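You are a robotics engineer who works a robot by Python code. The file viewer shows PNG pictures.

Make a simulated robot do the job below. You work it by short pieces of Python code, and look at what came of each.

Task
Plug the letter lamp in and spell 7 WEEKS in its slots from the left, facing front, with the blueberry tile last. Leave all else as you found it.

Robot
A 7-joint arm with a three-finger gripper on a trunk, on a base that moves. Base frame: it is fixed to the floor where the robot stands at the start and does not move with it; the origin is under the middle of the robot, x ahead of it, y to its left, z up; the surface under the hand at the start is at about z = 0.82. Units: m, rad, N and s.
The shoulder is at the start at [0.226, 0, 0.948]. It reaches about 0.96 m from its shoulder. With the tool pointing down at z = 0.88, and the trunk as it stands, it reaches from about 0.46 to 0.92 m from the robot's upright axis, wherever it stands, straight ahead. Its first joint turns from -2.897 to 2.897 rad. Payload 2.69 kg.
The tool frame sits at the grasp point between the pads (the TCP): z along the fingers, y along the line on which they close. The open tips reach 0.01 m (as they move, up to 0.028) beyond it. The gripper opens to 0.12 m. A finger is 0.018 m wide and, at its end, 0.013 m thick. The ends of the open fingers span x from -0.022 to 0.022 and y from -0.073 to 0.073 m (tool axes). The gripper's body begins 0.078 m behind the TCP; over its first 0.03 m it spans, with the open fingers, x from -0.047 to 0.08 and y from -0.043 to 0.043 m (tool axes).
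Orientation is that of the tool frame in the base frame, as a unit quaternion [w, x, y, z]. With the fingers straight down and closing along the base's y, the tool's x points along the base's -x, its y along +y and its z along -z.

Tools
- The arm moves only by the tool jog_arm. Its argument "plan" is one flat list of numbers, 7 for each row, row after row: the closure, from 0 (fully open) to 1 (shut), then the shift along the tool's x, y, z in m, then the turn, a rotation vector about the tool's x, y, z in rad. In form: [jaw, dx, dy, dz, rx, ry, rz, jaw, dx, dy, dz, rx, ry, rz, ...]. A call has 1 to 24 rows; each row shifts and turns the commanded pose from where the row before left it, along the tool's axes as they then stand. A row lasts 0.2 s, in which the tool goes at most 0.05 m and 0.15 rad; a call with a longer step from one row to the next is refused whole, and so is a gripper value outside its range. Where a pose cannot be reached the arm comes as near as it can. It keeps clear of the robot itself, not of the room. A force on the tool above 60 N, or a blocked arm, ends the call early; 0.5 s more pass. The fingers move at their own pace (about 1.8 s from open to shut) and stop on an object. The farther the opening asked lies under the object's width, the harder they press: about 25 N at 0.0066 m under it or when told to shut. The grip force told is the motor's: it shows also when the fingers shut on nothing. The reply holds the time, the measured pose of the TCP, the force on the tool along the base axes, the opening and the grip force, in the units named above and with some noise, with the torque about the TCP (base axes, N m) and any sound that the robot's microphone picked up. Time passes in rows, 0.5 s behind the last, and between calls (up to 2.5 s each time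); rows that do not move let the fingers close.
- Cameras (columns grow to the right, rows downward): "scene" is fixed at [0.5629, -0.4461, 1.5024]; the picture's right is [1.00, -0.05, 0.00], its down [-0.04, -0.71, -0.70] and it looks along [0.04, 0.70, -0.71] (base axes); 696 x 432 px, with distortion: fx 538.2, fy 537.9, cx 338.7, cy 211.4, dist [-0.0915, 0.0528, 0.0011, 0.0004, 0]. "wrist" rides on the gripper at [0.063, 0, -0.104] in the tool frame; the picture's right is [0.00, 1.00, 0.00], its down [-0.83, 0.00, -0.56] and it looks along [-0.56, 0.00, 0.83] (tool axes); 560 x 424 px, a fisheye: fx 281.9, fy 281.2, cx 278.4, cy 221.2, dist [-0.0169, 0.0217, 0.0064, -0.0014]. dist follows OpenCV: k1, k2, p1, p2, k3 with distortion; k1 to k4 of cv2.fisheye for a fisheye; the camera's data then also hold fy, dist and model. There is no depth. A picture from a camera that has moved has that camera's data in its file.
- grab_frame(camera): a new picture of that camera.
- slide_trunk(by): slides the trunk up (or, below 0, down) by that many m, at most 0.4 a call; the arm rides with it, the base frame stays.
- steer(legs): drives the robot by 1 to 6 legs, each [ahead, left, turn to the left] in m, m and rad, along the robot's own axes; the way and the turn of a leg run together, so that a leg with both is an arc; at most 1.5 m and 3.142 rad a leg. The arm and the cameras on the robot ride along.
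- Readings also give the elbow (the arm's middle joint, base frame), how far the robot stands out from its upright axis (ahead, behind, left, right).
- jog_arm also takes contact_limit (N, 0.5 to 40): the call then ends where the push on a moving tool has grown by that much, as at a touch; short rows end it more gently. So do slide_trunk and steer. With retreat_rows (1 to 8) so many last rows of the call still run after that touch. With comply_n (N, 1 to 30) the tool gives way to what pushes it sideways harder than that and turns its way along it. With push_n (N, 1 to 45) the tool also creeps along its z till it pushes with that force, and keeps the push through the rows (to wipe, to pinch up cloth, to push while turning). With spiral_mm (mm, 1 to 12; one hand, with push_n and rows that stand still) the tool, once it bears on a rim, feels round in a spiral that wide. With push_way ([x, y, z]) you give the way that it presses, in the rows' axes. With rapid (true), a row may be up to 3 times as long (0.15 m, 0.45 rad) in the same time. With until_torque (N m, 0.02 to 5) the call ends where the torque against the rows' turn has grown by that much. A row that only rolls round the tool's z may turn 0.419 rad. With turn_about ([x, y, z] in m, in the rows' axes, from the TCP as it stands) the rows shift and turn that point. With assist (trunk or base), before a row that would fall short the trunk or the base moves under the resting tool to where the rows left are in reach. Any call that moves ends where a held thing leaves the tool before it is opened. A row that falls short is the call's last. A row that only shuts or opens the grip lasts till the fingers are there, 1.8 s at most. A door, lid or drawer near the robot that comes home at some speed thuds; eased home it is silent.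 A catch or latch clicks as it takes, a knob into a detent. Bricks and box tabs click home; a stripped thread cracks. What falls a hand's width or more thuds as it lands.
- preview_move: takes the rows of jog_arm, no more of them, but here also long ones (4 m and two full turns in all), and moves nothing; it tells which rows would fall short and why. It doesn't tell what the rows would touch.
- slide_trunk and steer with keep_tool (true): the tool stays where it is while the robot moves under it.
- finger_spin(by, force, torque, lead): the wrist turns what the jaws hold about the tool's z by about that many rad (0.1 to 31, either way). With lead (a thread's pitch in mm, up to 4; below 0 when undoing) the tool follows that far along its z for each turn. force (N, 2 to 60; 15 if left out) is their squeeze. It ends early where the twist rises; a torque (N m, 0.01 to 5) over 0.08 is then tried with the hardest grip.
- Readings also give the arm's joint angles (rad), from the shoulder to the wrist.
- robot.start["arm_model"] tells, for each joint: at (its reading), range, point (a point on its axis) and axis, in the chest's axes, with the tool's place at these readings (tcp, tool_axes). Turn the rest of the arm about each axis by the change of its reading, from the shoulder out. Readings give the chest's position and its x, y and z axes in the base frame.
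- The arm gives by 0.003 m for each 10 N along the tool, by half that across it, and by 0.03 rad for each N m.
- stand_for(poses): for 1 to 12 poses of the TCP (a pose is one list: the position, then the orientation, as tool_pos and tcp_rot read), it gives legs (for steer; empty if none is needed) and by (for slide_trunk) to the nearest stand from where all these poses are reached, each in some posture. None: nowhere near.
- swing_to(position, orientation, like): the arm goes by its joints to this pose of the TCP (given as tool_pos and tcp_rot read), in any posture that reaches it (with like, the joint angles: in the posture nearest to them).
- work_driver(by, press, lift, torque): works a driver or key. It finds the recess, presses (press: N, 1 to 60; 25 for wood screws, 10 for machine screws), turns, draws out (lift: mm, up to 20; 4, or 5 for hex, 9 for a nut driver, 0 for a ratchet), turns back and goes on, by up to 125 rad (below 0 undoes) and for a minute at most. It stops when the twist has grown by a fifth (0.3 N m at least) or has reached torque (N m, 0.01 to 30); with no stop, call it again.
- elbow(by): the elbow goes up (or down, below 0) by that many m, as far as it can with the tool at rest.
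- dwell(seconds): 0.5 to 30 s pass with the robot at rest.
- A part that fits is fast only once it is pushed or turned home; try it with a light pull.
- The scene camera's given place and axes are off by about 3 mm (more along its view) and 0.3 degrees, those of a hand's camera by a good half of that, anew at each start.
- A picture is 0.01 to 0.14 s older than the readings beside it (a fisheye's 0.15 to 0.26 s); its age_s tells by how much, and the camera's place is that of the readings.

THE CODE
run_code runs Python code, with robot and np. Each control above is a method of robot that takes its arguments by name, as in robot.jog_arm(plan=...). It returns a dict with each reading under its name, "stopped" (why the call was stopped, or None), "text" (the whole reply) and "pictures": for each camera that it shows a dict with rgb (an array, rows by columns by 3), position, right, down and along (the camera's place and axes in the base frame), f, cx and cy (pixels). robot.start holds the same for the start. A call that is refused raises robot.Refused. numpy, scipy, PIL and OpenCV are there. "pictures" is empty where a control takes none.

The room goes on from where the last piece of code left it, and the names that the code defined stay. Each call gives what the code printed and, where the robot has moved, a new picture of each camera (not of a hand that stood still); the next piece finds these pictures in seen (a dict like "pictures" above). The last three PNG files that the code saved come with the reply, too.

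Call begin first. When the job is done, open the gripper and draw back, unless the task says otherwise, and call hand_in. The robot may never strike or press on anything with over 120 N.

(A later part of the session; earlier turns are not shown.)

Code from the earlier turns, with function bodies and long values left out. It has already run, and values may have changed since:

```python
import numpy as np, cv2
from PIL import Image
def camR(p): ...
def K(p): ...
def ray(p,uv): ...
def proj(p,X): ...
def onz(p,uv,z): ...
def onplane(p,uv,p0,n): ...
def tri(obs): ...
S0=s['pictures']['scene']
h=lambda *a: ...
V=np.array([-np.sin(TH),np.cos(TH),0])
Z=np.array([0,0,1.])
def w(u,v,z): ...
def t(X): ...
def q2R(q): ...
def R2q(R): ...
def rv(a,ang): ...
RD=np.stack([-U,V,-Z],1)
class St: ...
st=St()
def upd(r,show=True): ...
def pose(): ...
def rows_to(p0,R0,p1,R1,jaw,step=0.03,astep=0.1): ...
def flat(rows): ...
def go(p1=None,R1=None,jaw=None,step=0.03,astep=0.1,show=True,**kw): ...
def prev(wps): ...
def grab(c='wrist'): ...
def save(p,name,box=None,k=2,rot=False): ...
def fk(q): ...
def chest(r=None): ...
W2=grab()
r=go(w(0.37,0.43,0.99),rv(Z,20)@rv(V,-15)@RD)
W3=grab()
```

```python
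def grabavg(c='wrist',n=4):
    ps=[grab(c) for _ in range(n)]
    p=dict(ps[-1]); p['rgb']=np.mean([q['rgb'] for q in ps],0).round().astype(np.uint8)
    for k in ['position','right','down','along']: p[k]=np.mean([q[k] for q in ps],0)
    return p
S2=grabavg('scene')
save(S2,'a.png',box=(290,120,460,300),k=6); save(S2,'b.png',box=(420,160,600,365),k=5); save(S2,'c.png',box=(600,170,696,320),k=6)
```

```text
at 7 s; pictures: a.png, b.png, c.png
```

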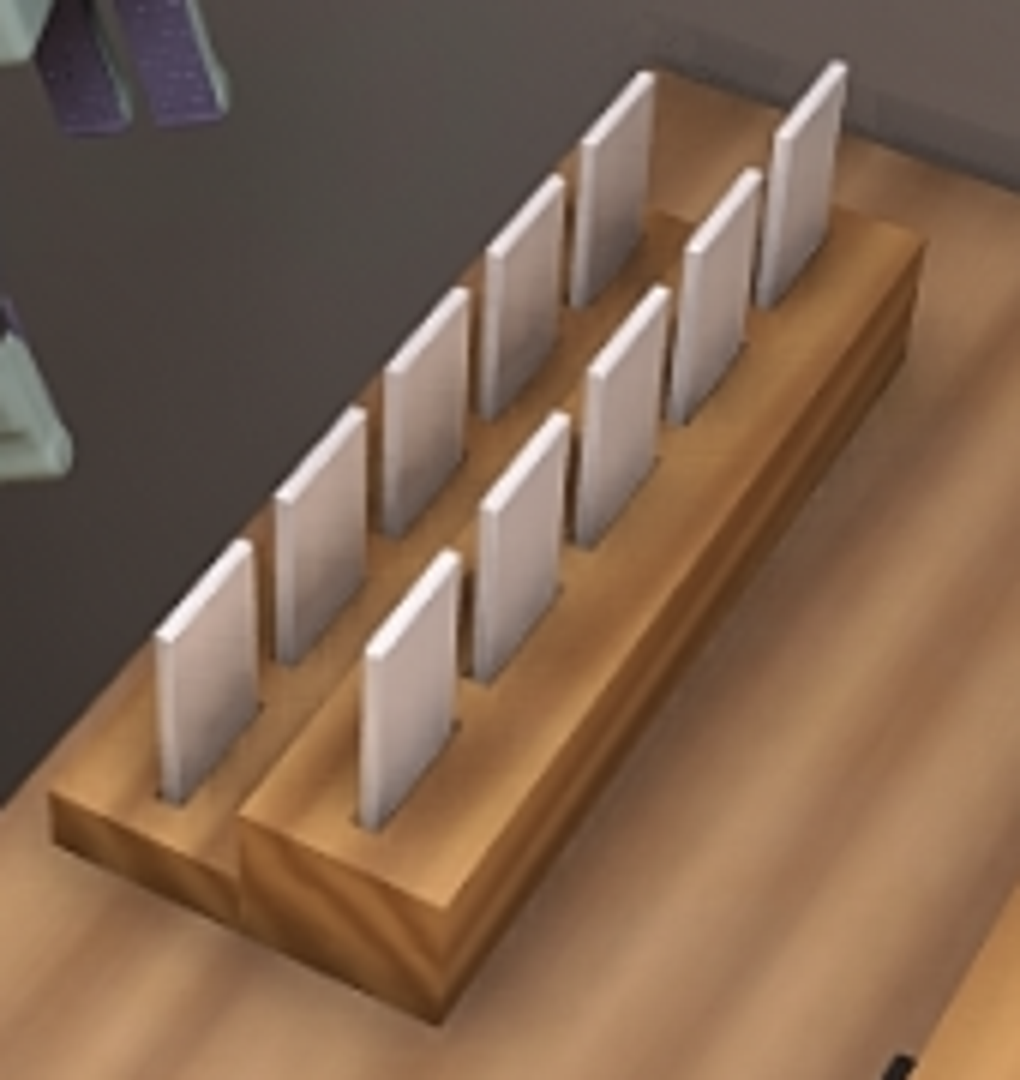

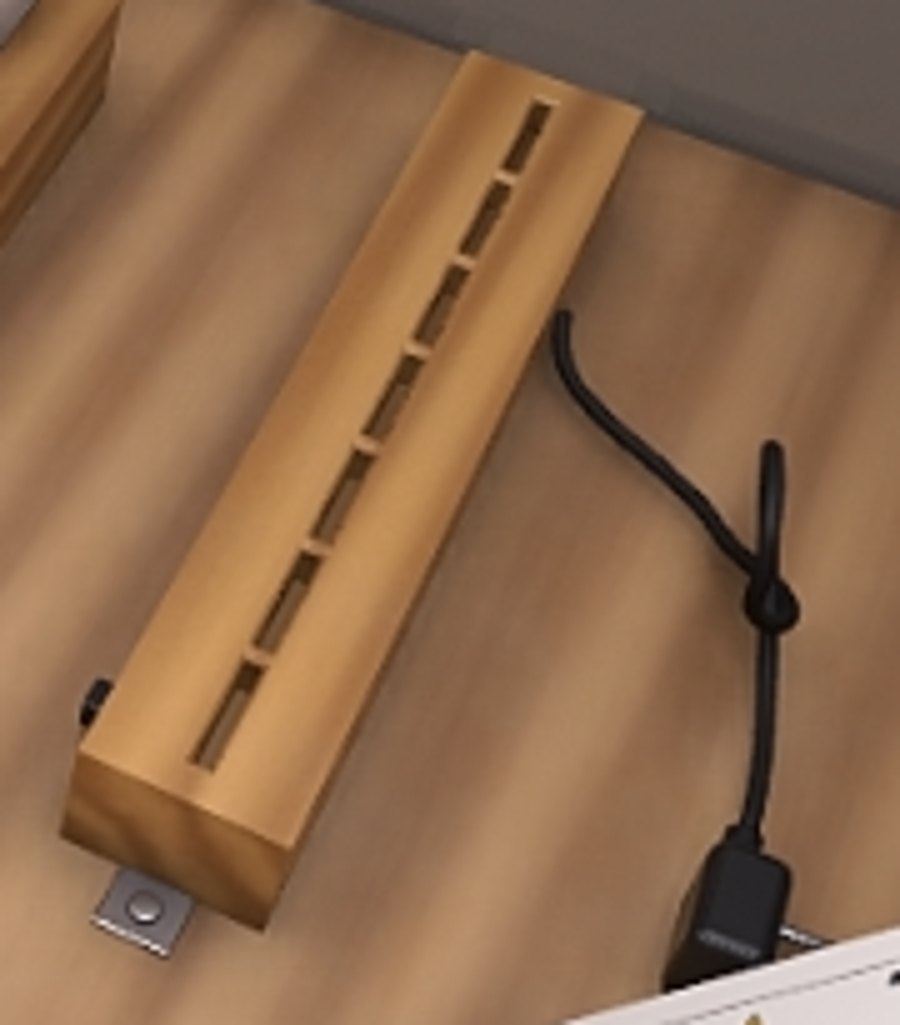

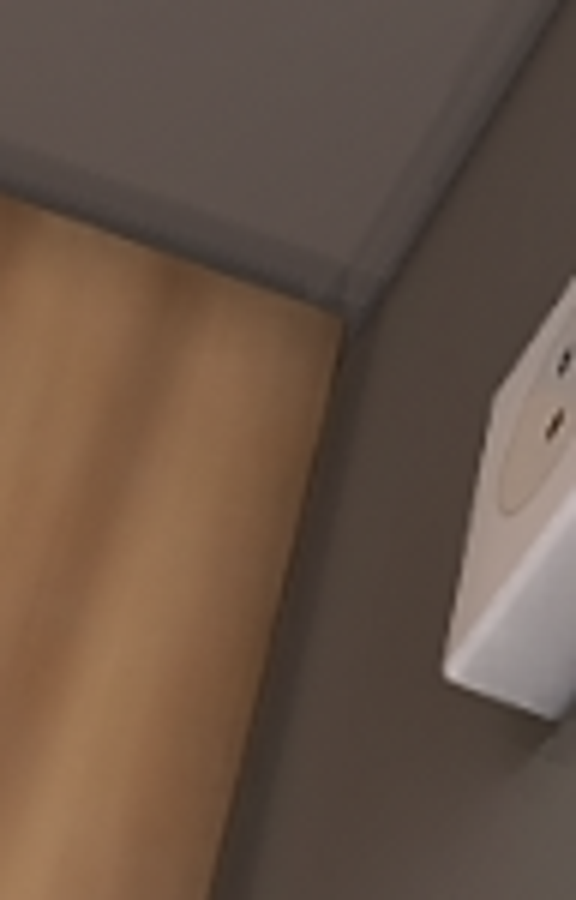

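```python
def cr(box,k): return lambda x,y: np.array([box[0]+x/k-0.5,box[1]+y/k-0.5])
a=cr((290,120),6); b2=cr((120,80),4); b3=cr((170,80),4); bl=cr((420,160),5)
obs={
'M r':[(S2,a(164,638)),(W2,b2(57,334)),(W3,b3(189,269))],
'M l':[(S2,a(244,542)),(W2,b2(227,377)),(W3,b3(396,331))],
'B r':[(S2,a(284,498)),(W2,b2(309,400)),(W3,b3(482,358))],
'B l':[(S2,a(357,409)),(W2,b2(486,445)),(W3,b3(668,417))],
'Ef r':[(S2,a(392,371)),(W2,b2(566,469)),(W3,b3(737,445))],
'Ef l':[(S2,a(459,290)),(W2,b2(731,514)),(W3,b3(884,493))],
'6 r':[(S2,a(494,253)),(W2,b2(800,536))],
'6 l':[(S2,a(555,176)),(W2,b2(942,576))],
'K r':[(S2,a(588,144)),(W2,b2(997,593))],
'K l':[(S2,a(646,73)),(W2,b2(1110,627))],
'Eb r':[(S2,a(374,653)),(W3,b3(105,584))],
'Eb l':[(S2,a(451,552)),(W2,b2(174,640)),(W3,b3(291,629))],
'7 r':[(S2,a(489,507)),(W2,b2(247,659)),(W3,b3(373,650))],
'7 l':[(S2,a(561,414)),(W2,b2(410,698)),(W3,b3(547,688))],
'F r':[(S2,a(596,373)),(W2,b2(480,715)),(W3,b3(614,705))],
'F l':[(S2,a(661,288)),(W2,b2(636,746)),(W3,b3(759,734))],
'W r':[(S2,a(694,249)),(W2,b2(698,760)),(W3,b3(811,747))],
'W l':[(S2,a(753,170)),(W2,b2(836,786)),(W3,b3(928,769))],
'S r':[(S2,a(784,137)),(W2,b2(888,799)),(W3,b3(967,777))],
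'S l':[(S2,a(839,62)),(W2,b2(1003,817))],
'rack f top':[(S2,a(50,793)),(W2,b2(117,71))],
'rack b top':[(S2,a(242,813)),(W3,b3(124,271))],
'slot7 r':[(S2,bl(201,767)),(W2,b2(86,733)),(W3,b3(50,733))],
'slot1 l':[(S2,bl(544,101)),(W2,b2(817,882)),(W3,b3(790,869))],
}
for k,o in obs.items():
    X,e=tri(o); print(k,t(X),np.array(e).ravel())
```

```text
M r [0.4082 0.3974 0.9037] [-0.5  0.3  0.3  0.4  0.2  0.5]
M l [0.4086 0.4371 0.904 ] [-0.3  0.1  0.5  0.7 -0.4 -0.3]
B r [0.4095 0.4555 0.9041] [-0.6  0.5  0.4  0.8  0.4  0.4]
B l [0.4095 0.4954 0.9042] [-0.4  0.3  0.8  1.  -0.4 -0.2]
Ef r [0.4106 0.5135 0.9042] [-0.3  0.4  0.3  1.   0.2 -0.3]
Ef l [0.4105 0.5533 0.9041] [-0.2  0.1  0.6  0.7 -0.4 -0.2]
6 r [0.4118 0.5717 0.9041] [-0.4  0.5  0.6  0.9]
6 l [0.4115 0.6114 0.9045] [-0.3  0.4  0.4  0.7]
K r [0.413  0.6301 0.9038] [-0.3  0.6  0.6  0.9]
K l [0.4133 0.6698 0.9043] [-0.3  0.5  0.6  0.8]
Eb r [0.4689 0.3967 0.9314] [-0.5  0.4  0.6  0.8]
Eb l [0.4689 0.4359 0.9313] [-0.5  0.5  0.3  0.8  0.3  0.1]
7 r [0.4698 0.4542 0.9313] [-0.6  0.6  0.4  1.   0.4  0.1]
7 l [0.4701 0.4945 0.9312] [-0.4  0.4  0.4  0.8  0.1  0. ]
F r [0.4712 0.5122 0.9313] [-0.5  0.8  0.5  1.   0.4  0.2]
F l [0.4713 0.5526 0.9309] [-0.3  0.5  0.4  1.   0.2 -0.1]
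W r [0.4725 0.5703 0.931 ] [-0.5  1.1  0.5  1.3  0.6  0.2]
W l [0.4723 0.6108 0.931 ] [-0.3  0.7  0.5  1.   0.3 -0. ]
S r [0.474  0.6285 0.9308] [-0.3  1.   0.4  0.6  0.6  0.6]
S l [0.4736 0.6693 0.9312] [-0.3  0.8  0.7  0.9]
rack f top [0.3783 0.3845 0.839 ] [-0.3  0.1  0.2  0.4]
rack b top [0.4389 0.3832 0.8679] [-0.6  0.3  0.6  0.9]
slot7 r [0.6497 0.3856 0.8622] [-1.   1.   0.1  0.6  0.6  0.4]
slot1 l [0.6562 0.7107 0.8617] [-0.6  1.7  0.3  0.7  0.8  0.6]
at 7 s; pictures: none, as the robot has not moved
```

```python
TH=np.radians(-34.1)
U=np.array([np.cos(TH),np.sin(TH),0]); V=np.array([-np.sin(TH),np.cos(TH),0]); T=np.stack([U,V,Z],1)
RD=np.stack([-U,V,-Z],1)
prev([(w(0.37,0.43,1.06),pose()[1]),(w(0.52,0.30,1.08),rv(Z,20)@RD)])
go(w(0.37,0.43,1.06)); r=go(w(0.52,0.30,1.08),rv(Z,20)@RD); print(r['joint angles'])
d=w(0.0,0.20,0); print(d)
r=upd(robot.steer(legs=[[float(d[0]),float(d[1]),0.0]])); print(r['text'])
```

```text
3 every row is in reach
t8 uvz [0.3709 0.4305 1.0604] F [-0.2 -0.8  0.9] Tq [ 0.02 -0.01 -0.02] w 0.1199 gf 0.0 elb [-0.01  0.41  1.12] stop None
    joints allow a turn about the tool's z of: [0.349, -0.873]
t10 uvz [0.5186 0.3001 1.0833] F [-0.   0.4 -0.2] Tq [0.02 0.02 0.01] w 0.1199 gf 0.1 elb [0.2  0.44 1.21] stop None
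    joints allow a turn about the tool's z of: [0.698, -5.236]
[-1.021, 2.054, 1.066, 1.901, 0.932, 1.827, 2.302]
[0.1121 0.1656 0.    ]
t12 uvz [0.5178 0.5039 1.0826] F [ 0.4 -0.2 -0.1] Tq [ 0.   -0.04 -0.03] w 0.1199 gf 0.2 elb [0.2  0.64 1.21] stop None
time: 12.3
tool_pos: [0.7113, 0.127, 1.0826]
tcp_rot: [0.003, 0.123, 0.992, 0.0]
wrist_force: [0.2, -0.4, -0.1]
ft_torque: [-0.02, -0.03, -0.03]
grip_width: 0.1199
grasp_force: 0.2
joint angles: [-1.023, 2.053, 1.065, 1.901, 0.934, 1.826, 2.304]
elbow: [0.525, 0.4165, 1.2062]
trunk travel left (down, up): [-0.601, 0.012]
robot x, y, heading: [0.1111, 0.1693, 0.001]
stands out: [0.648, 0.306, 0.318, 0.306]
chest position: [0.2394, 0.1664, 1.0246]
chest axes: [[1.0, 0.0045, -0.0001], [-0.0045, 1.0, -0.0001], [0.0001, 0.0001, 1.0]]
at 12 s; pictures: scene, wrist
```

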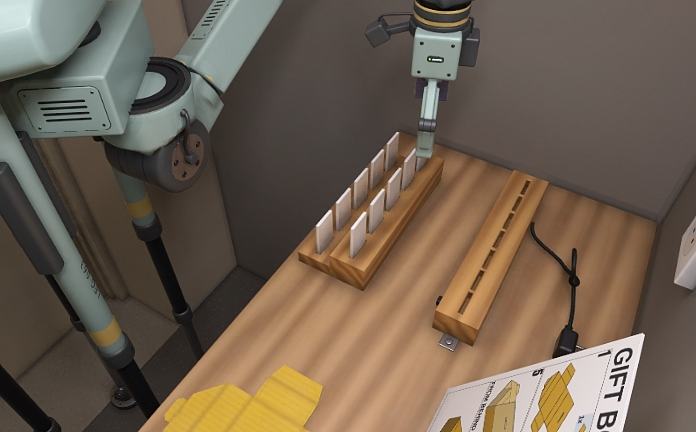

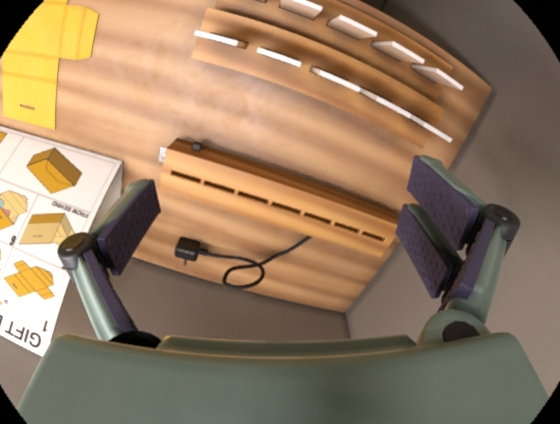

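```python
W4=grabavg()
Rt=rv(Z,10)@rv(V,-35)@RD
prev([(w(0.72,0.47,1.03),Rt)])
```

```text
3 every row is in reach
at 12 s; pictures: scene, wrist
```

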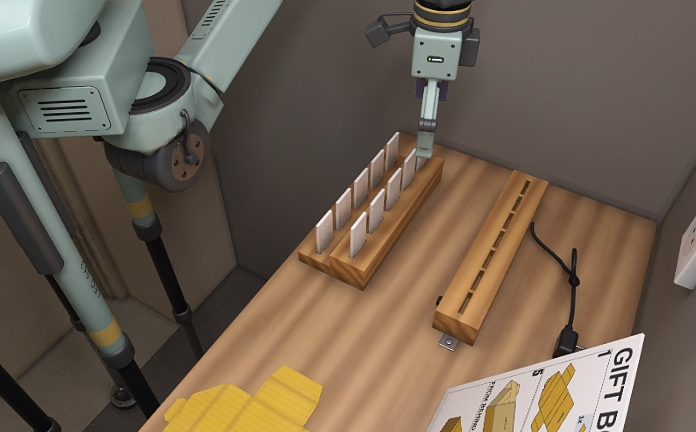

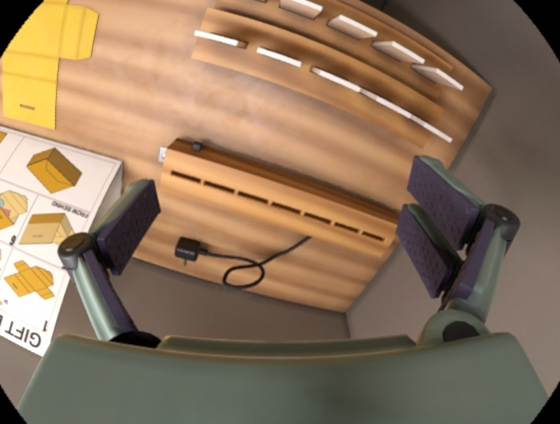

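```python
r=go(w(0.72,0.47,1.03),Rt); print(r['joint angles'])
upd(robot.dwell(seconds=0.5))
W5=grabavg(); save(W5,'b.png',rot=True)
```

```text
t14 uvz [0.7202 0.47   1.032 ] F [ 0.5  0.3 -0.5] Tq [-0.02 -0.   -0.02] w 0.1199 gf 0.1 elb [0.3  0.65 1.13] stop None
    joints allow a turn about the tool's z of: [0.698, -5.411]
[-0.721, 1.855, 1.215, 1.944, 1.635, 1.393, 2.257]
t15 uvz [0.7189 0.4703 1.0309] F [ 0.2  0.4 -0.2] Tq [-0.01  0.    0.02] w 0.1199 gf 0.1 elb [0.3  0.65 1.14] stop None
    mean force: [-0.1, 0.12, -0.06]
at 15 s; pictures: scene, wrist, b.png
```

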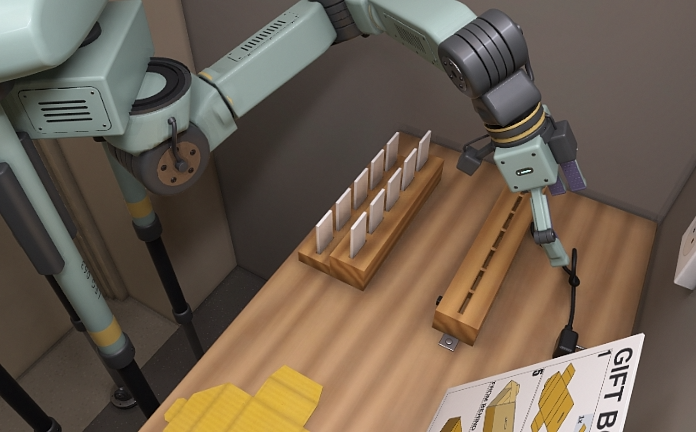

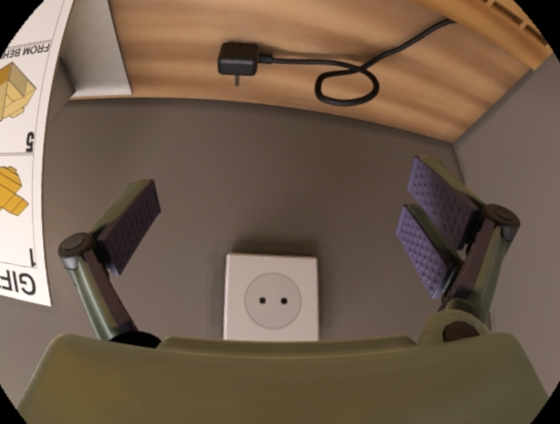

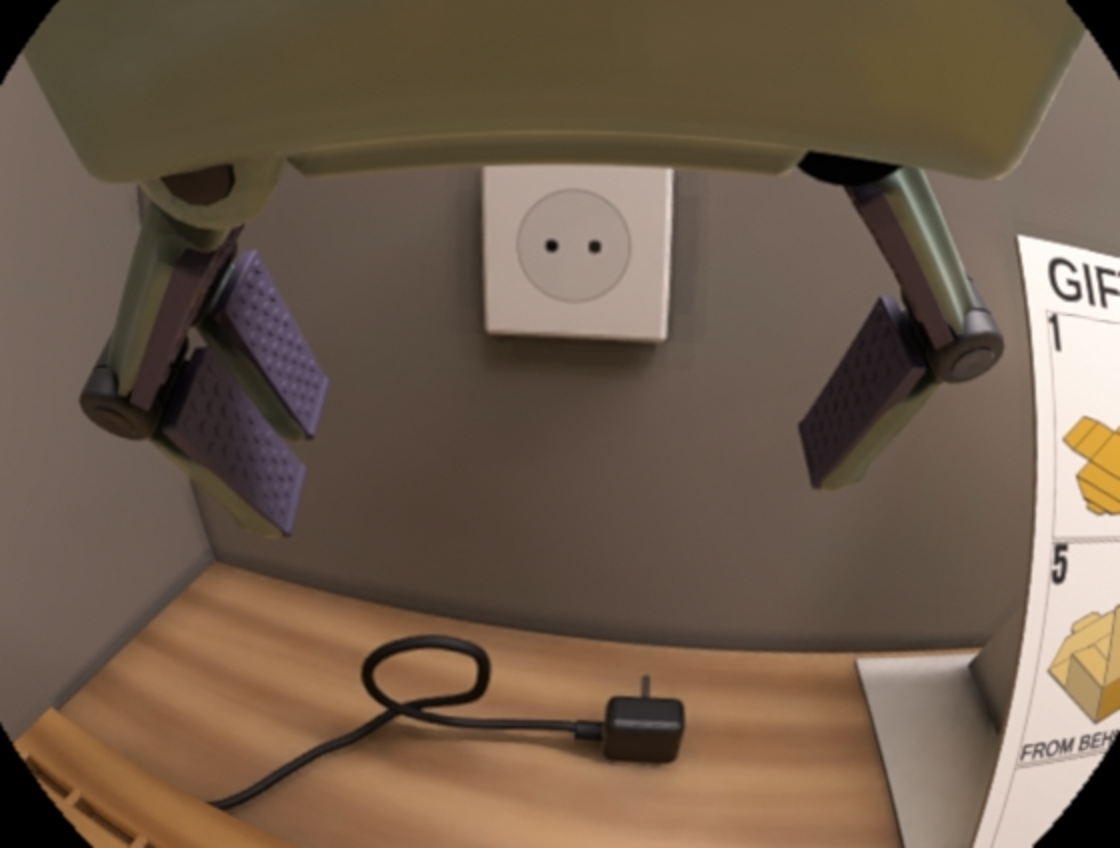

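```python
c=cr((600,170),6)
r2=lambda x,y: np.array([559.5-x/2,423.5-y/2])
for k,o in {'hole l':[(S2,c(566,360)),(W5,r2(552,245))],'hole r':[(S2,c(554,428)),(W5,r2(595,246))],'br':[(S2,c(447,675)),(W5,r2(666,338))],'bl':[(S2,c(495,390)),(W5,r2(487,331))]}.items():
    X,e=tri(o); print(k,t(X),np.array(e).ravel())
X,e=tri([(W4,(186.5,248)),(W5,r2(644,729)),(W3,b3(118,850))]); print(t(X),e)
print('card',t(tri([(S0,h(1289,667)),(W5,r2(1018,236))])[0]))
print('card foot',t(onz(W5,[r2(857,659),r2(905,847)],0.817)))
print('back edge',t(onz(W5,[r2(216,561),r2(500,628),r2(800,652)],0.816)))
prev([(w(0.77,0.49,0.95),rv(Z,10)@rv(V,-5)@RD)])
```

```text
hole l [0.8566 0.501  1.0598] [-0.6  1.6  1.3  1.7]
hole r [0.8565 0.4816 1.0596] [-0.6  1.3  1.1  1.4]
br [0.8574 0.4493 1.0199] [-1.3  1.7  1.6  2.2]
bl [0.8569 0.533  1.0196] [-1.   2.2  1.9  2.4]
[0.7899 0.4388 0.8324] [array([0.5, 0.2]), array([-1. , -0.2]), array([0.1, 0. ])]
card [0.8215 0.3044 1.085 ]
card foot [[0.8626 0.3021 0.817 ]
 [0.7265 0.3033 0.817 ]]
back edge [[0.8719 0.789  0.816 ]
 [0.8695 0.5387 0.816 ]
 [0.8703 0.3408 0.816 ]]
2 every row is in reach
at 15 s; pictures: scene, wrist
```

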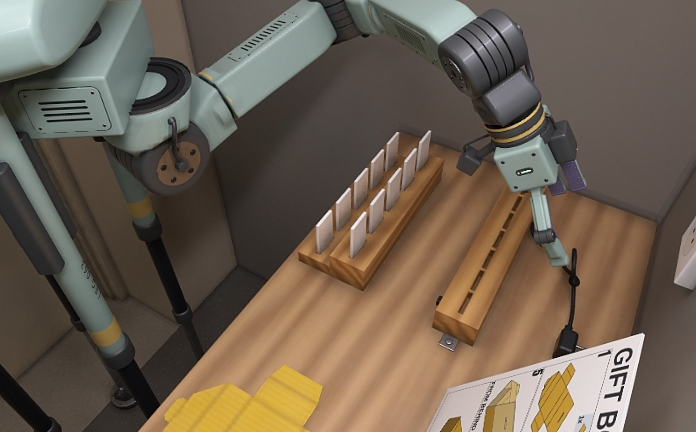

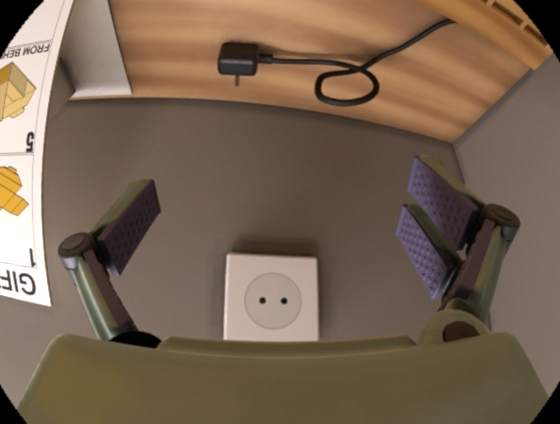

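```python
r=go(w(0.75,0.47,0.93),rv(Z,10)@rv(V,-5)@RD); print(r['joint angles'])
upd(robot.dwell(seconds=0.5))
W6=grabavg(); 
def around(p,X,name,half=60,k=8,pts=None):
    c=proj(p,X)[0].round().astype(int); box=(c[0]-half,c[1]-half,c[0]+half,c[1]+half)
    im=np.array(Image.fromarray(p['rgb']).crop(box).resize((2*half*k,2*half*k),Image.BICUBIC))
    im=(255*(im/255.)**0.7).astype(np.uint8)
    if pts is not None:
        for q in proj(p,pts):
            cv2.circle(im,tuple(((q-box[:2]+0.5)*k).round().astype(int).tolist()),3,(0,255,0),-1)
    Image.fromarray(im).save(name); print(name,box,k); return cr(box,k)
c6=around(W6,w(0.79,0.44,0.833),'b.png')
```

```text
t16 uvz [0.752  0.4702 0.9294] F [ 0.7 -0.4  0.9] Tq [-0.01  0.03 -0.01] w 0.1199 gf 0.4 elb [0.4  0.6  1.11] stop None
    joints allow a turn about the tool's z of: [0.524, -5.585]
[-0.408, 1.798, 1.454, 1.475, 1.405, 1.637, 2.478]
t17 uvz [0.7521 0.4706 0.9289] F [-0.9  0.5  0.2] Tq [ 0.02 -0.02 -0.03] w 0.1199 gf 0.2 elb [0.4  0.6  1.11] stop None
    mean force: [0.19, 0.05, 0.13]
b.png (np.int64(172), np.int64(109), np.int64(292), np.int64(229)) 8
at 17 s; pictures: scene, wrist, b.png
```

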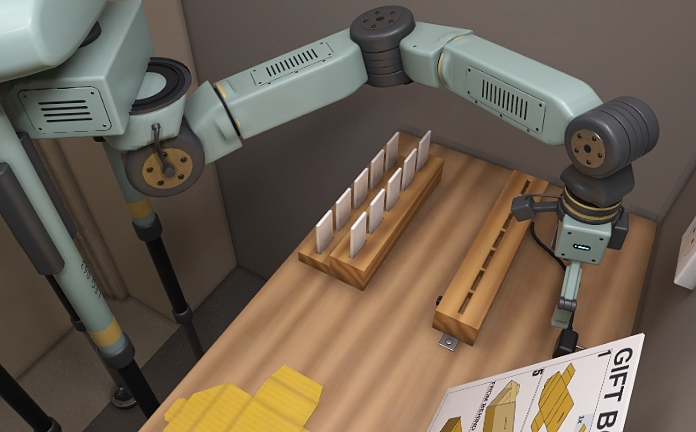

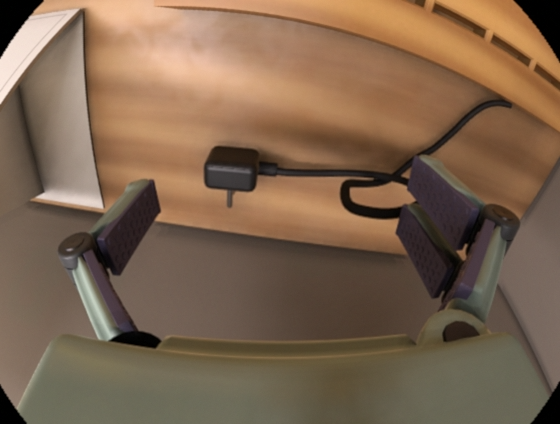

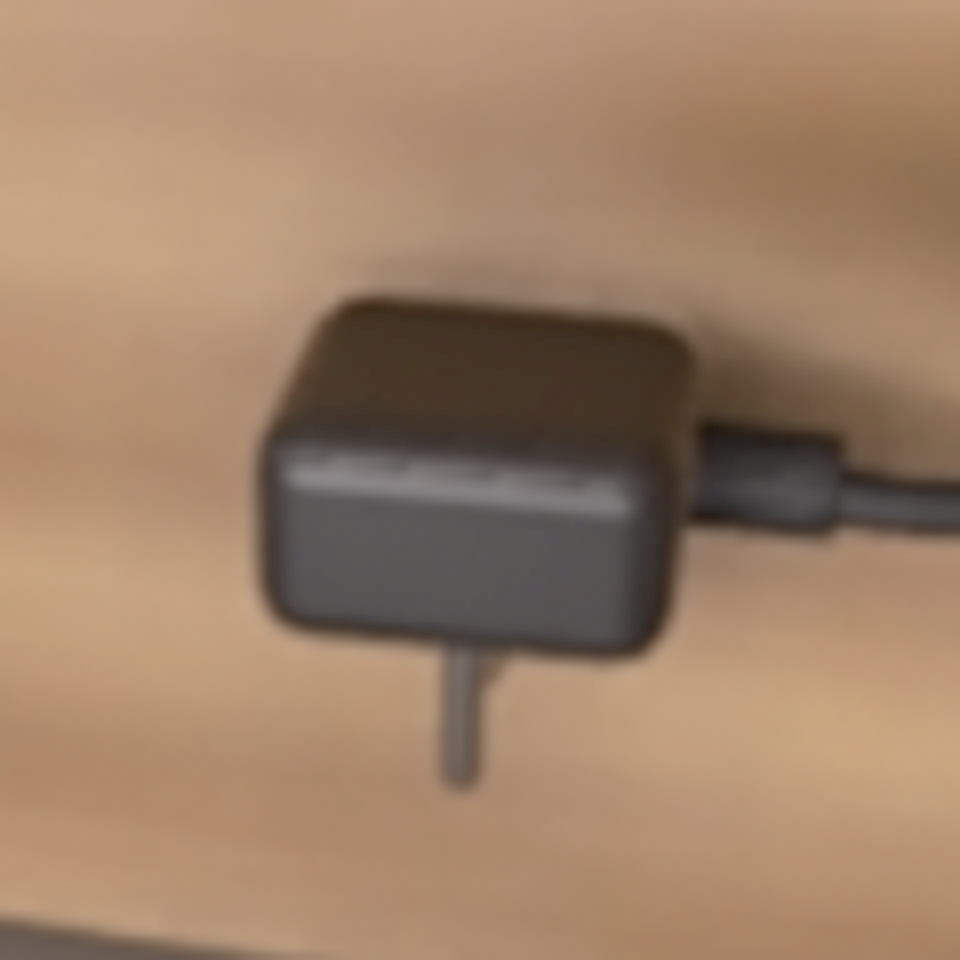

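```python
r=go(w(0.765,0.44,0.92),rv(Z,80)@RD,jaw=0.3); print(r['joint angles'])
upd(robot.dwell(seconds=0.5))
W7=grabavg(); c7=around(W7,w(0.795,0.44,0.833),'b.png')
```

```text
t20 uvz [0.763  0.4406 0.9207] F [ 0.4  0.  -0.1] Tq [-0.01  0.03  0.01] w 0.0838 gf 0.1 elb [0.43 0.57 1.12] stop None
    joints allow a turn about the tool's z of: [1.745, -4.363]
[-0.295, 1.843, 1.55, 1.365, 1.307, 1.648, 1.262]
t20 uvz [0.763  0.4402 0.9205] F [ 0.6  0.  -0.3] Tq [0.   0.01 0.01] w 0.0838 gf 0.0 elb [0.43 0.57 1.12] stop None
    mean force: [0.19, 0.06, -0.02]
b.png (np.int64(176), np.int64(92), np.int64(296), np.int64(212)) 8
at 20 s; pictures: scene, wrist, b.png
```

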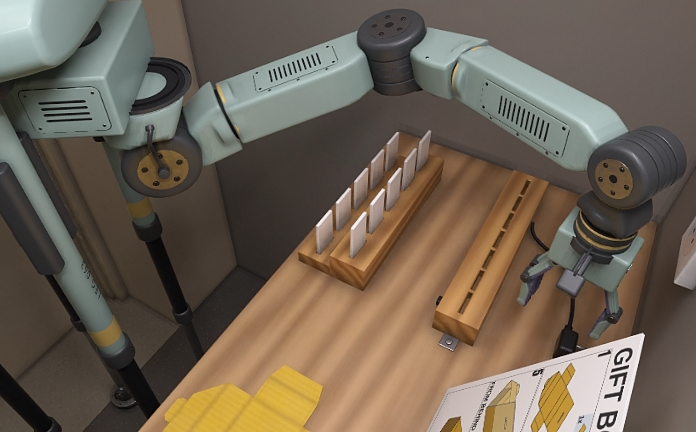

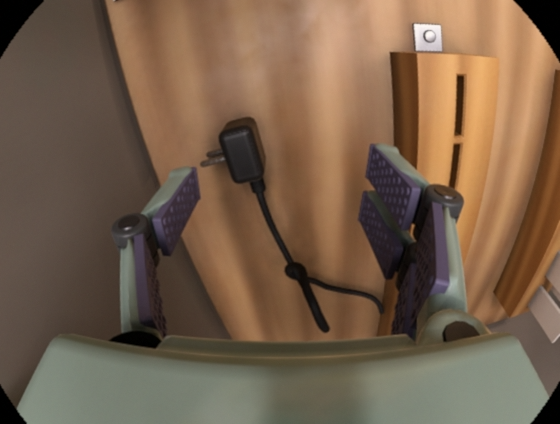

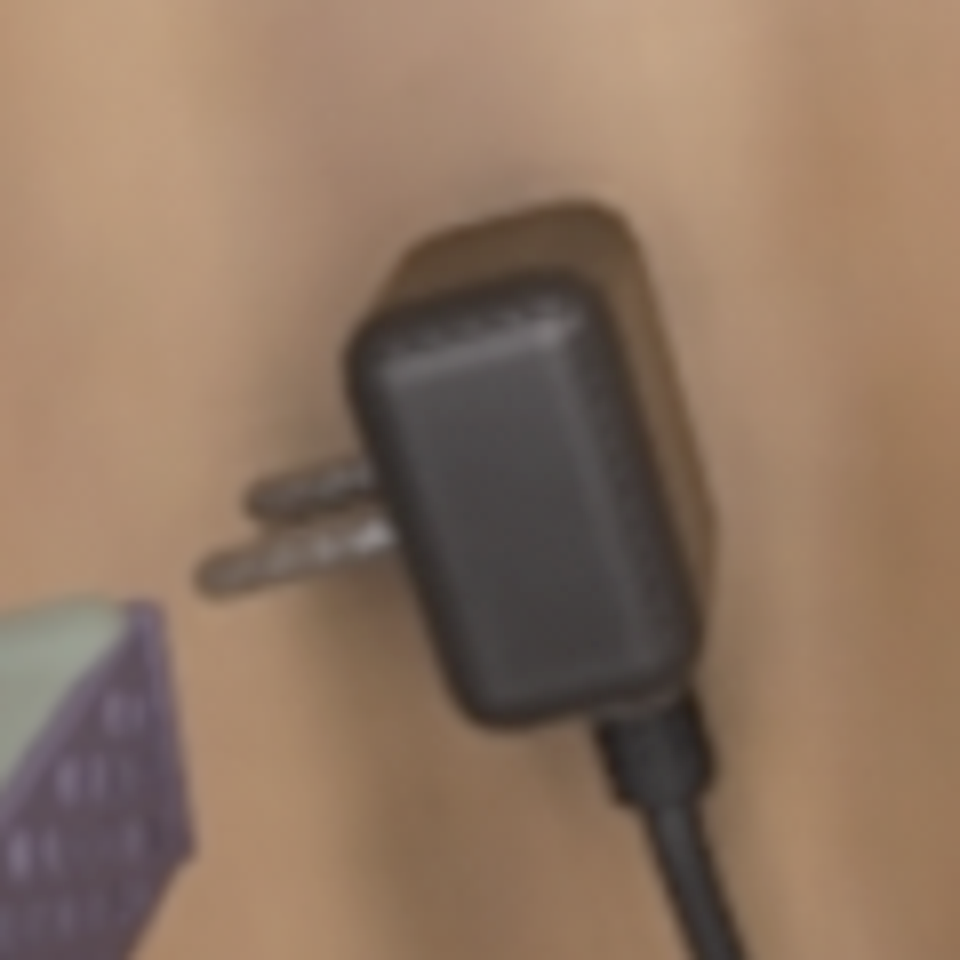

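```python
for k,o in {'tip up':[(W6,c6(459,775)),(W7,c7(212,580))],'tip low':[(W6,c6(484,672)),(W7,c7(264,501))],
 'relief end':[(W6,c6(838,490)),(W7,c7(668,795))],
 'top ctr':[(W6,c6(462,555)),(W7,c7(520,515))],
 'cable anchor':[(W6,(510,104)),(S2,bl(562,314))],
 }.items():
    X,e=tri(o); print(k,t(X),np.array(e).ravel())
# rounded box model overlay
def rbox(ctr,half,rad,Rb,n=4000):
    rng=np.random.default_rng(0); d=rng.normal(size=(n,3)); d/=np.linalg.norm(d,axis=1)[:,None]
    return (np.sign(d)*(np.array(half)-rad)+d*rad)@Rb.T+ctr
from scipy.optimize import least_squares
sil6=[c6(*p) for p in [(400,297),(500,308),(620,318),(696,365),(682,550),(672,620),(600,656),(520,650),(400,640),(310,632),(262,590),(257,520),(258,450),(285,385),(320,320)]]
sil7=[c7(*p) for p in [(450,228),(520,210),(580,198),(625,215),(660,310),(690,420),(718,520),(710,600),(560,720),(500,729),(460,700),(420,590),(370,440),(345,365),(385,290)]]
def hulld(p,P,pts):
    hl=cv2.convexHull(proj(p,P).astype(np.float32))
    return [cv2.pointPolygonTest(hl,(float(q[0]),float(q[1])),True) for q in pts]
def res(x):
    P=rbox(w(*x[:3]),x[3:6],x[6],rv(Z,x[7]*1000)@T)
    return np.r_[hulld(W6,P,sil6),hulld(W7,P,sil7),(x[2]-x[5]-0.8165)*300]
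f=least_squares(res,[0.79,0.44,0.834,0.012,0.018,0.017,0.004,0.001],diff_step=None,x_scale=1e-3,jac=lambda x:np.array([(res(x+1e-4*e)-res(x-1e-4*e))/2e-4 for e in np.eye(8)]).T)
print(f.x,np.round(f.fun,1)); plugfit=f.x
```

```text
tip up [0.8194 0.4411 0.8419] [-0. -0.  0.  0.]
tip low [0.819  0.4409 0.8228] [-0.2 -0.3 -0.2  0.3]
relief end [0.7852 0.4745 0.8328] [-0.   0.   0.1 -0. ]
top ctr [0.7902 0.4395 0.8463] [-0.3 -0.5 -0.3  0.5]
cable anchor [0.6812 0.5337 0.9518] [-5.9  5.6 -1.6 -1.4]
[0.7894 0.4394 0.831  0.0119 0.0204 0.018  0.0062 0.0033] [-0.2  0.2  0.2  0.1 -0.3 -0.7 -0.2 -0.4 -0.5 -0.5  0.2  0.4  0.5  0.2  0.3 -0.4 -0.4 -0.3 -0.4 -0.1 -0.1 -0.2  0.3  0.4  0.2  0.5  0.5  0.5 -0.1
 -0.  -1. ]
at 20 s; pictures: none, as the robot has not moved
```

```python
go(w(0.70,0.47,0.98))
r=go(w(0.70,0.47,0.98),rv(Z,180)@RD,astep=0.14); print(r['joint angles'])
def still(jaw=None,n=2,show=True):
    if jaw is not None: st.jaw=jaw
    return upd(robot.jog_arm(plan=flat([[st.jaw,0,0,0,0,0,0]]*n)),show)
FW={}
for j in [0.55,0.667,0.85,0.96]:
    r=still(j,3); FW[j]=(grabavg(n=2),r)
ims=[np.array(Image.fromarray(FW[j][0]['rgb']).crop((180,90,380,240)).resize((600,450),Image.BICUBIC)) for j in FW]
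Image.fromarray(np.vstack([np.hstack(ims[:2]),np.hstack(ims[2:])])).save('b.png')
```

```text
t22 uvz [0.6998 0.4695 0.9787] F [ 0.4 -0.2 -0.4] Tq [-0.03  0.02  0.01] w 0.0838 gf 0.1 elb [0.37 0.61 1.15] stop None
    joints allow a turn about the tool's z of: [1.745, -4.363]
t25 uvz [0.7007 0.4702 0.9801] F [-0.2  0.6 -0.8] Tq [0.   0.05 0.02] w 0.0838 gf 0.1 elb [0.37 0.6  1.17] stop None
    joints allow a turn about the tool's z of: [3.491, -2.618]
[-0.496, 1.981, 1.491, 1.541, 1.162, 1.656, -0.485]
t26 uvz [0.7007 0.4701 0.98  ] F [0.1 0.1 0.2] Tq [ 0.   -0.02 -0.02] w 0.054 gf 0.1 elb [0.37 0.6  1.17] stop None
    mean force: [-0.01, 0.34, -0.13] | joints allow a turn about the tool's z of: [3.491, -2.618]
t27 uvz [0.7007 0.4701 0.98  ] F [0.4 0.3 0.1] Tq [0.02 0.   0.02] w 0.04 gf 0.0 elb [0.37 0.6  1.17] stop None
    mean force: [-0.24, -0.04, 0.09] | joints allow a turn about the tool's z of: [3.491, -2.618]
t28 uvz [0.7007 0.4701 0.98  ] F [ 0.4  0.1 -0.3] Tq [0.03 0.01 0.02] w 0.0182 gf 0.1 elb [0.37 0.6  1.17] stop None
    mean force: [0.23, -0.17, 0.03] | joints allow a turn about the tool's z of: [3.491, -2.618]
t29 uvz [0.7007 0.4701 0.98  ] F [ 0.1 -0.1 -0.7] Tq [-0.04 -0.    0.  ] w 0.0039 gf 0.1 elb [0.37 0.6  1.17] stop None
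    mean force: [-0.04, 0.02, -0.09] | joints allow a turn about the tool's z of: [3.491, -2.618]
at 29 s; pictures: scene, wrist, b.png
```

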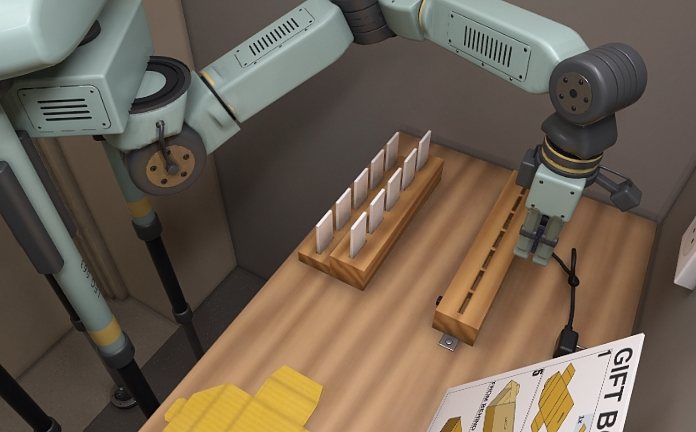

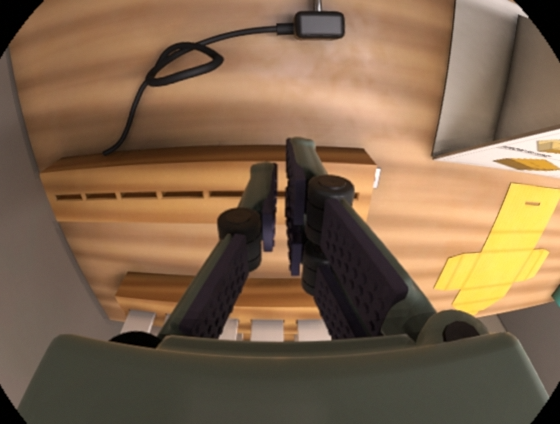

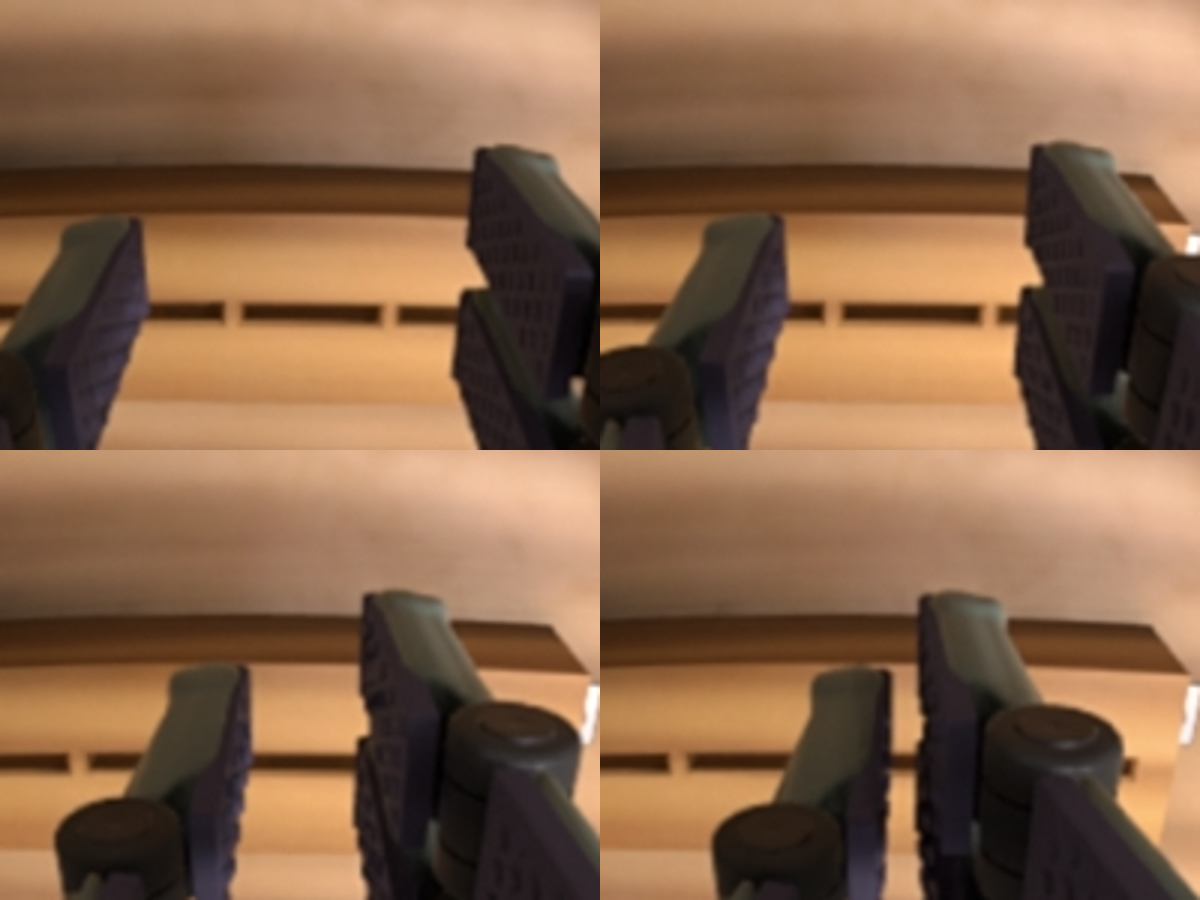

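```python
def intool(p,r):
    R=q2R(r['tcp_rot']); q=dict(p); q['position']=R.T@(p['position']-np.array(r['tool_pos']))
    for k in ['right','down','along']: q[k]=R.T@p[k]
    return q
CT=intool(*FW[0.667]); print(CT['position'],CT['right'],CT['down'],CT['along'])
f3=cr((180,90),3)
X=np.array([1.,0,0])
for lab,px,x in [('s+',(781-600,217),0.009),('s-',(788-600,305),-0.009),('d+',(1031-600,146),0.022),('d',(1025-600,245),0.004),('d',(1022-600,290),-0.004),('d-',(1015-600,375),-0.022),
  ('closed s+',(888-600,671-450),0.009),('closed d+',(922-600,596-450),0.022),('18 s+',(247,667-450),0.009),('18 d+',(365,595-450),0.022),('18 s base',(225,840-450),0.009)]:
    print(lab,onplane(CT,f3(*px),[x,0,0],X))
Sx=grabavg('scene'); save(Sx,'a.png',box=(490,100,660,290),k=5)
```

```text
[ 0.063   0.0005 -0.1044] [0.0036 1.     0.001 ] [-0.8318  0.0036 -0.5551] [-0.5551  0.0011  0.8318]
s+ [[ 0.009  -0.0195  0.0323]]
s- [[-0.009  -0.0194  0.0334]]
d+ [[0.022  0.0232 0.0332]]
d [[0.004  0.0232 0.032 ]]
d [[-0.004   0.023   0.0301]]
d- [[-0.022   0.0231  0.03  ]]
closed s+ [[ 0.009  -0.0009  0.0301]]
closed d+ [[0.022  0.0047 0.0318]]
18 s+ [[ 0.009 -0.008  0.032]]
18 d+ [[0.022  0.0119 0.0327]]
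18 s base [[ 0.009  -0.0077 -0.0224]]
at 29 s; pictures: a.png
```

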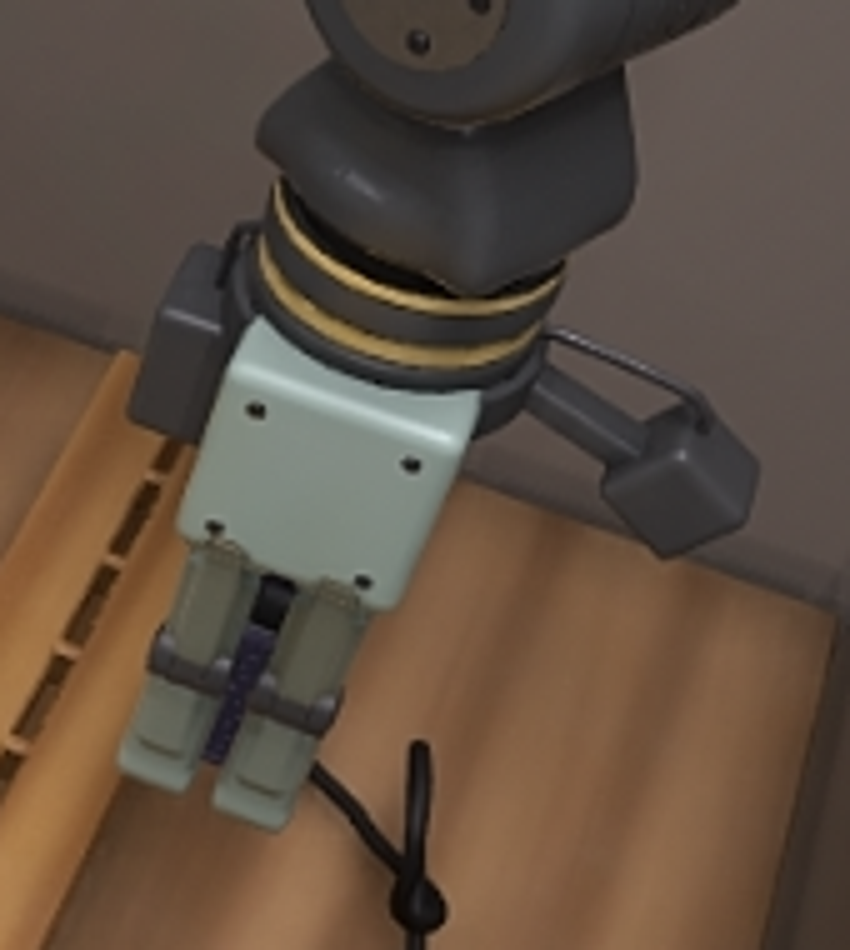

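```python
CAL=[]
def shot(n=3,wait=0.5):
    r=upd(robot.dwell(seconds=wait),False); p=grabavg(n=n); p['tp']=np.array(r['tool_pos']); p['tR']=q2R(r['tcp_rot']); p['w']=r['grip_width']
    return p
st.jaw=0.0
for pz,yaw in [((0.64,0.46,0.96),180),((0.62,0.56,0.97),150),((0.64,0.58,0.95),90),((0.64,0.44,0.95),90),((0.62,0.46,1.03),60),((0.66,0.46,0.95),10),((0.66,0.58,0.96),25)]:
    r=go(w(*pz),rv(Z,yaw)@RD,astep=0.14)
    CAL.append(shot())
Image.fromarray(np.vstack([np.hstack([p['rgb'] for p in CAL[:3]]),np.hstack([p['rgb'] for p in CAL[3:6]])])).save('a.png')
```

```text
t30 uvz [0.6393 0.4601 0.9598] F [ 0.3 -0.9 -0.6] Tq [-0.02 -0.03  0.  ] w 0.083 gf 0.1 elb [0.33 0.64 1.15] stop None
    joints allow a turn about the tool's z of: [3.665, -2.443]
t32 uvz [0.6214 0.5568 0.9708] F [0.8 0.3 0.1] Tq [-0.04  0.01 -0.02] w 0.1202 gf 0.1 elb [0.28 0.66 1.13] stop None
    joints allow a turn about the tool's z of: [2.793, -3.142]
t35 uvz [0.6397 0.5811 0.9519] F [ 0.1 -0.9 -0.3] Tq [-0.02 -0.01  0.  ] w 0.1202 gf 0.1 elb [0.29 0.66 1.11] stop None
    joints allow a turn about the tool's z of: [1.745, -4.363]
t37 uvz [0.6391 0.4414 0.9508] F [ 0.6 -0.3 -0.8] Tq [-0.05  0.02  0.01] w 0.1202 gf 0.1 elb [0.34 0.64 1.13] stop None
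    joints allow a turn about the tool's z of: [2.094, -4.014]
t39 uvz [0.6212 0.459  1.0284] F [ 1.4  0.7 -0.5] Tq [-0.02  0.02  0.02] w 0.1202 gf 0.1 elb [0.33 0.64 1.15] stop None
    joints allow a turn about the tool's z of: [1.571, -4.538]
t41 uvz [0.6601 0.46   0.9515] F [0.6 0.4 0.3] Tq [ 0.01  0.01 -0.01] w 0.1202 gf 0.1 elb [0.35 0.64 1.11] stop None
    joints allow a turn about the tool's z of: [0.698, -5.411]
t43 uvz [0.6592 0.5831 0.9572] F [ 0.1 -0.7  0.2] Tq [ 0.03 -0.01  0.05] w 0.1202 gf 0.0 elb [0.32 0.66 1.11] stop None
    joints allow a turn about the tool's z of: [0.524, -5.411]
at 43 s; pictures: scene, wrist, a.png
```

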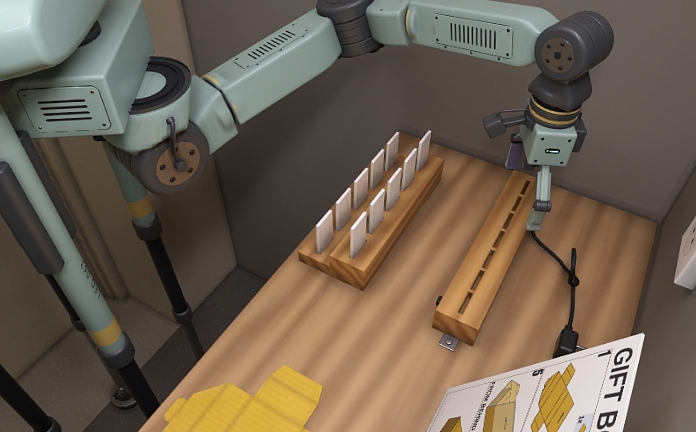

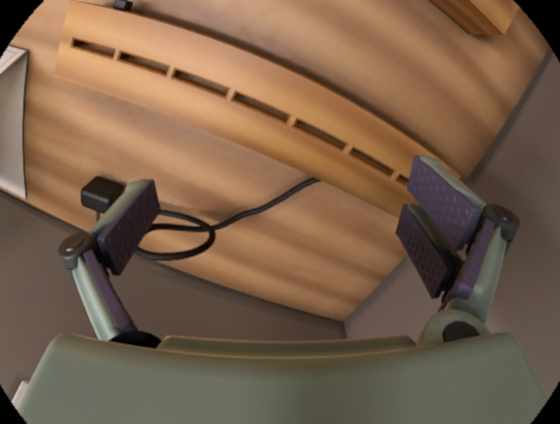

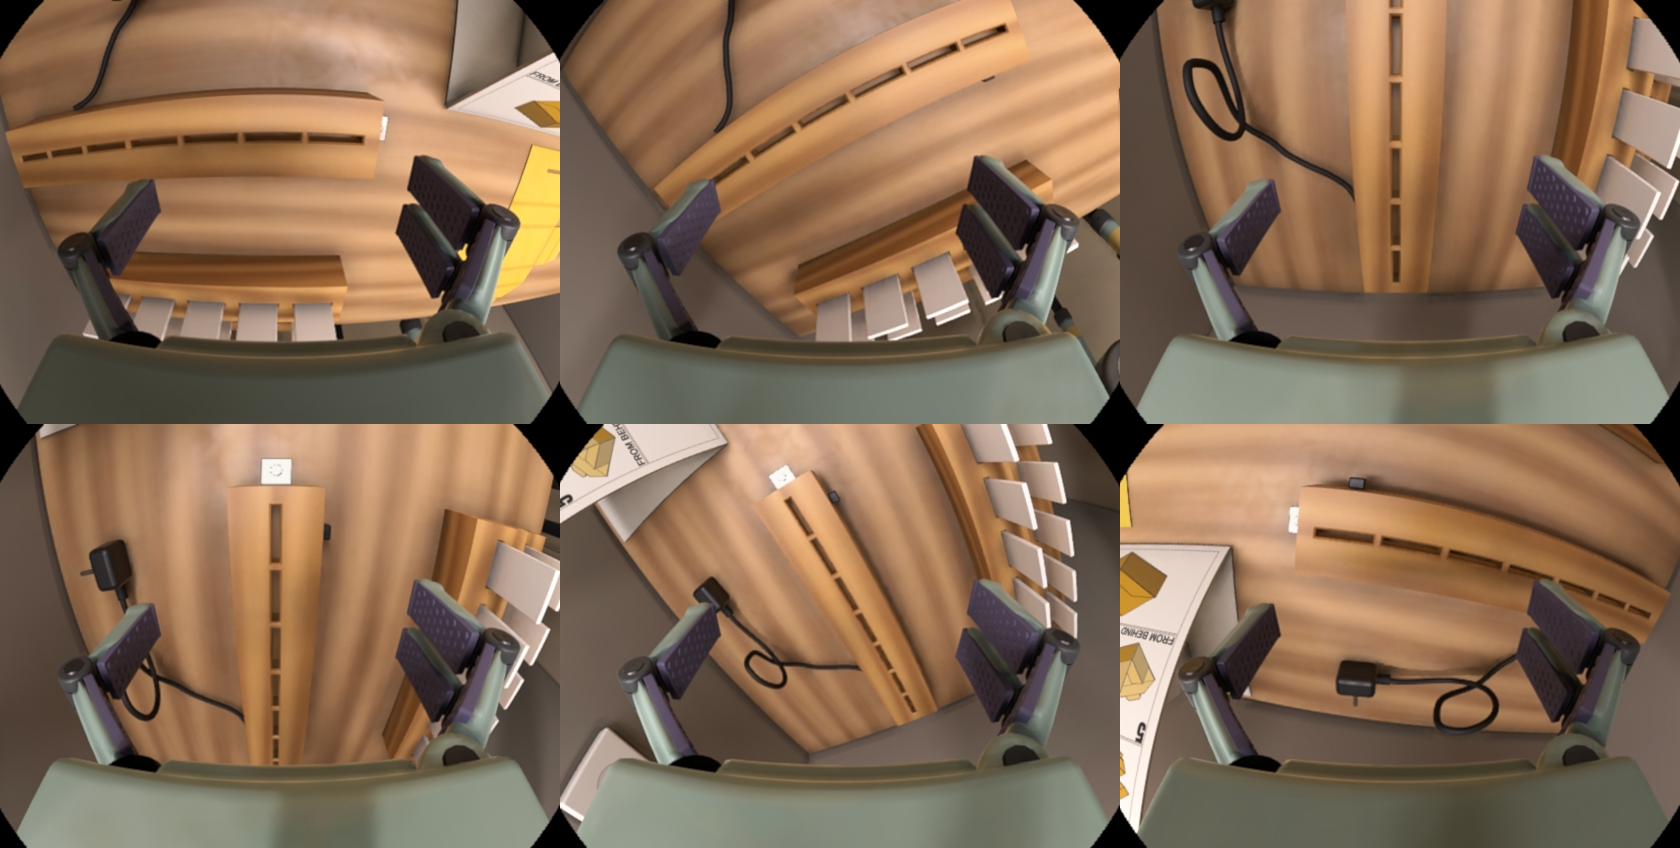

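```python
def rect(p,o,e1,e2,n1,n2,res):
    g1,g2=np.meshgrid(np.arange(n1),np.arange(n2))
    P=o+g1.reshape(-1,1)*res*e1+g2.reshape(-1,1)*res*e2
    q=proj(p,P).reshape(n2,n1,2).astype(np.float32)
    return cv2.remap(p['rgb'],q[...,0],q[...,1],cv2.INTER_CUBIC)
strips=[rect(p,w(0.657,0.74,0.862),-V,-U,1440,130,0.00025) for p in CAL+[S2]]
im=np.vstack(strips)
Image.fromarray(im).save('a.png')
```

```text
at 43 s; pictures: a.png
```

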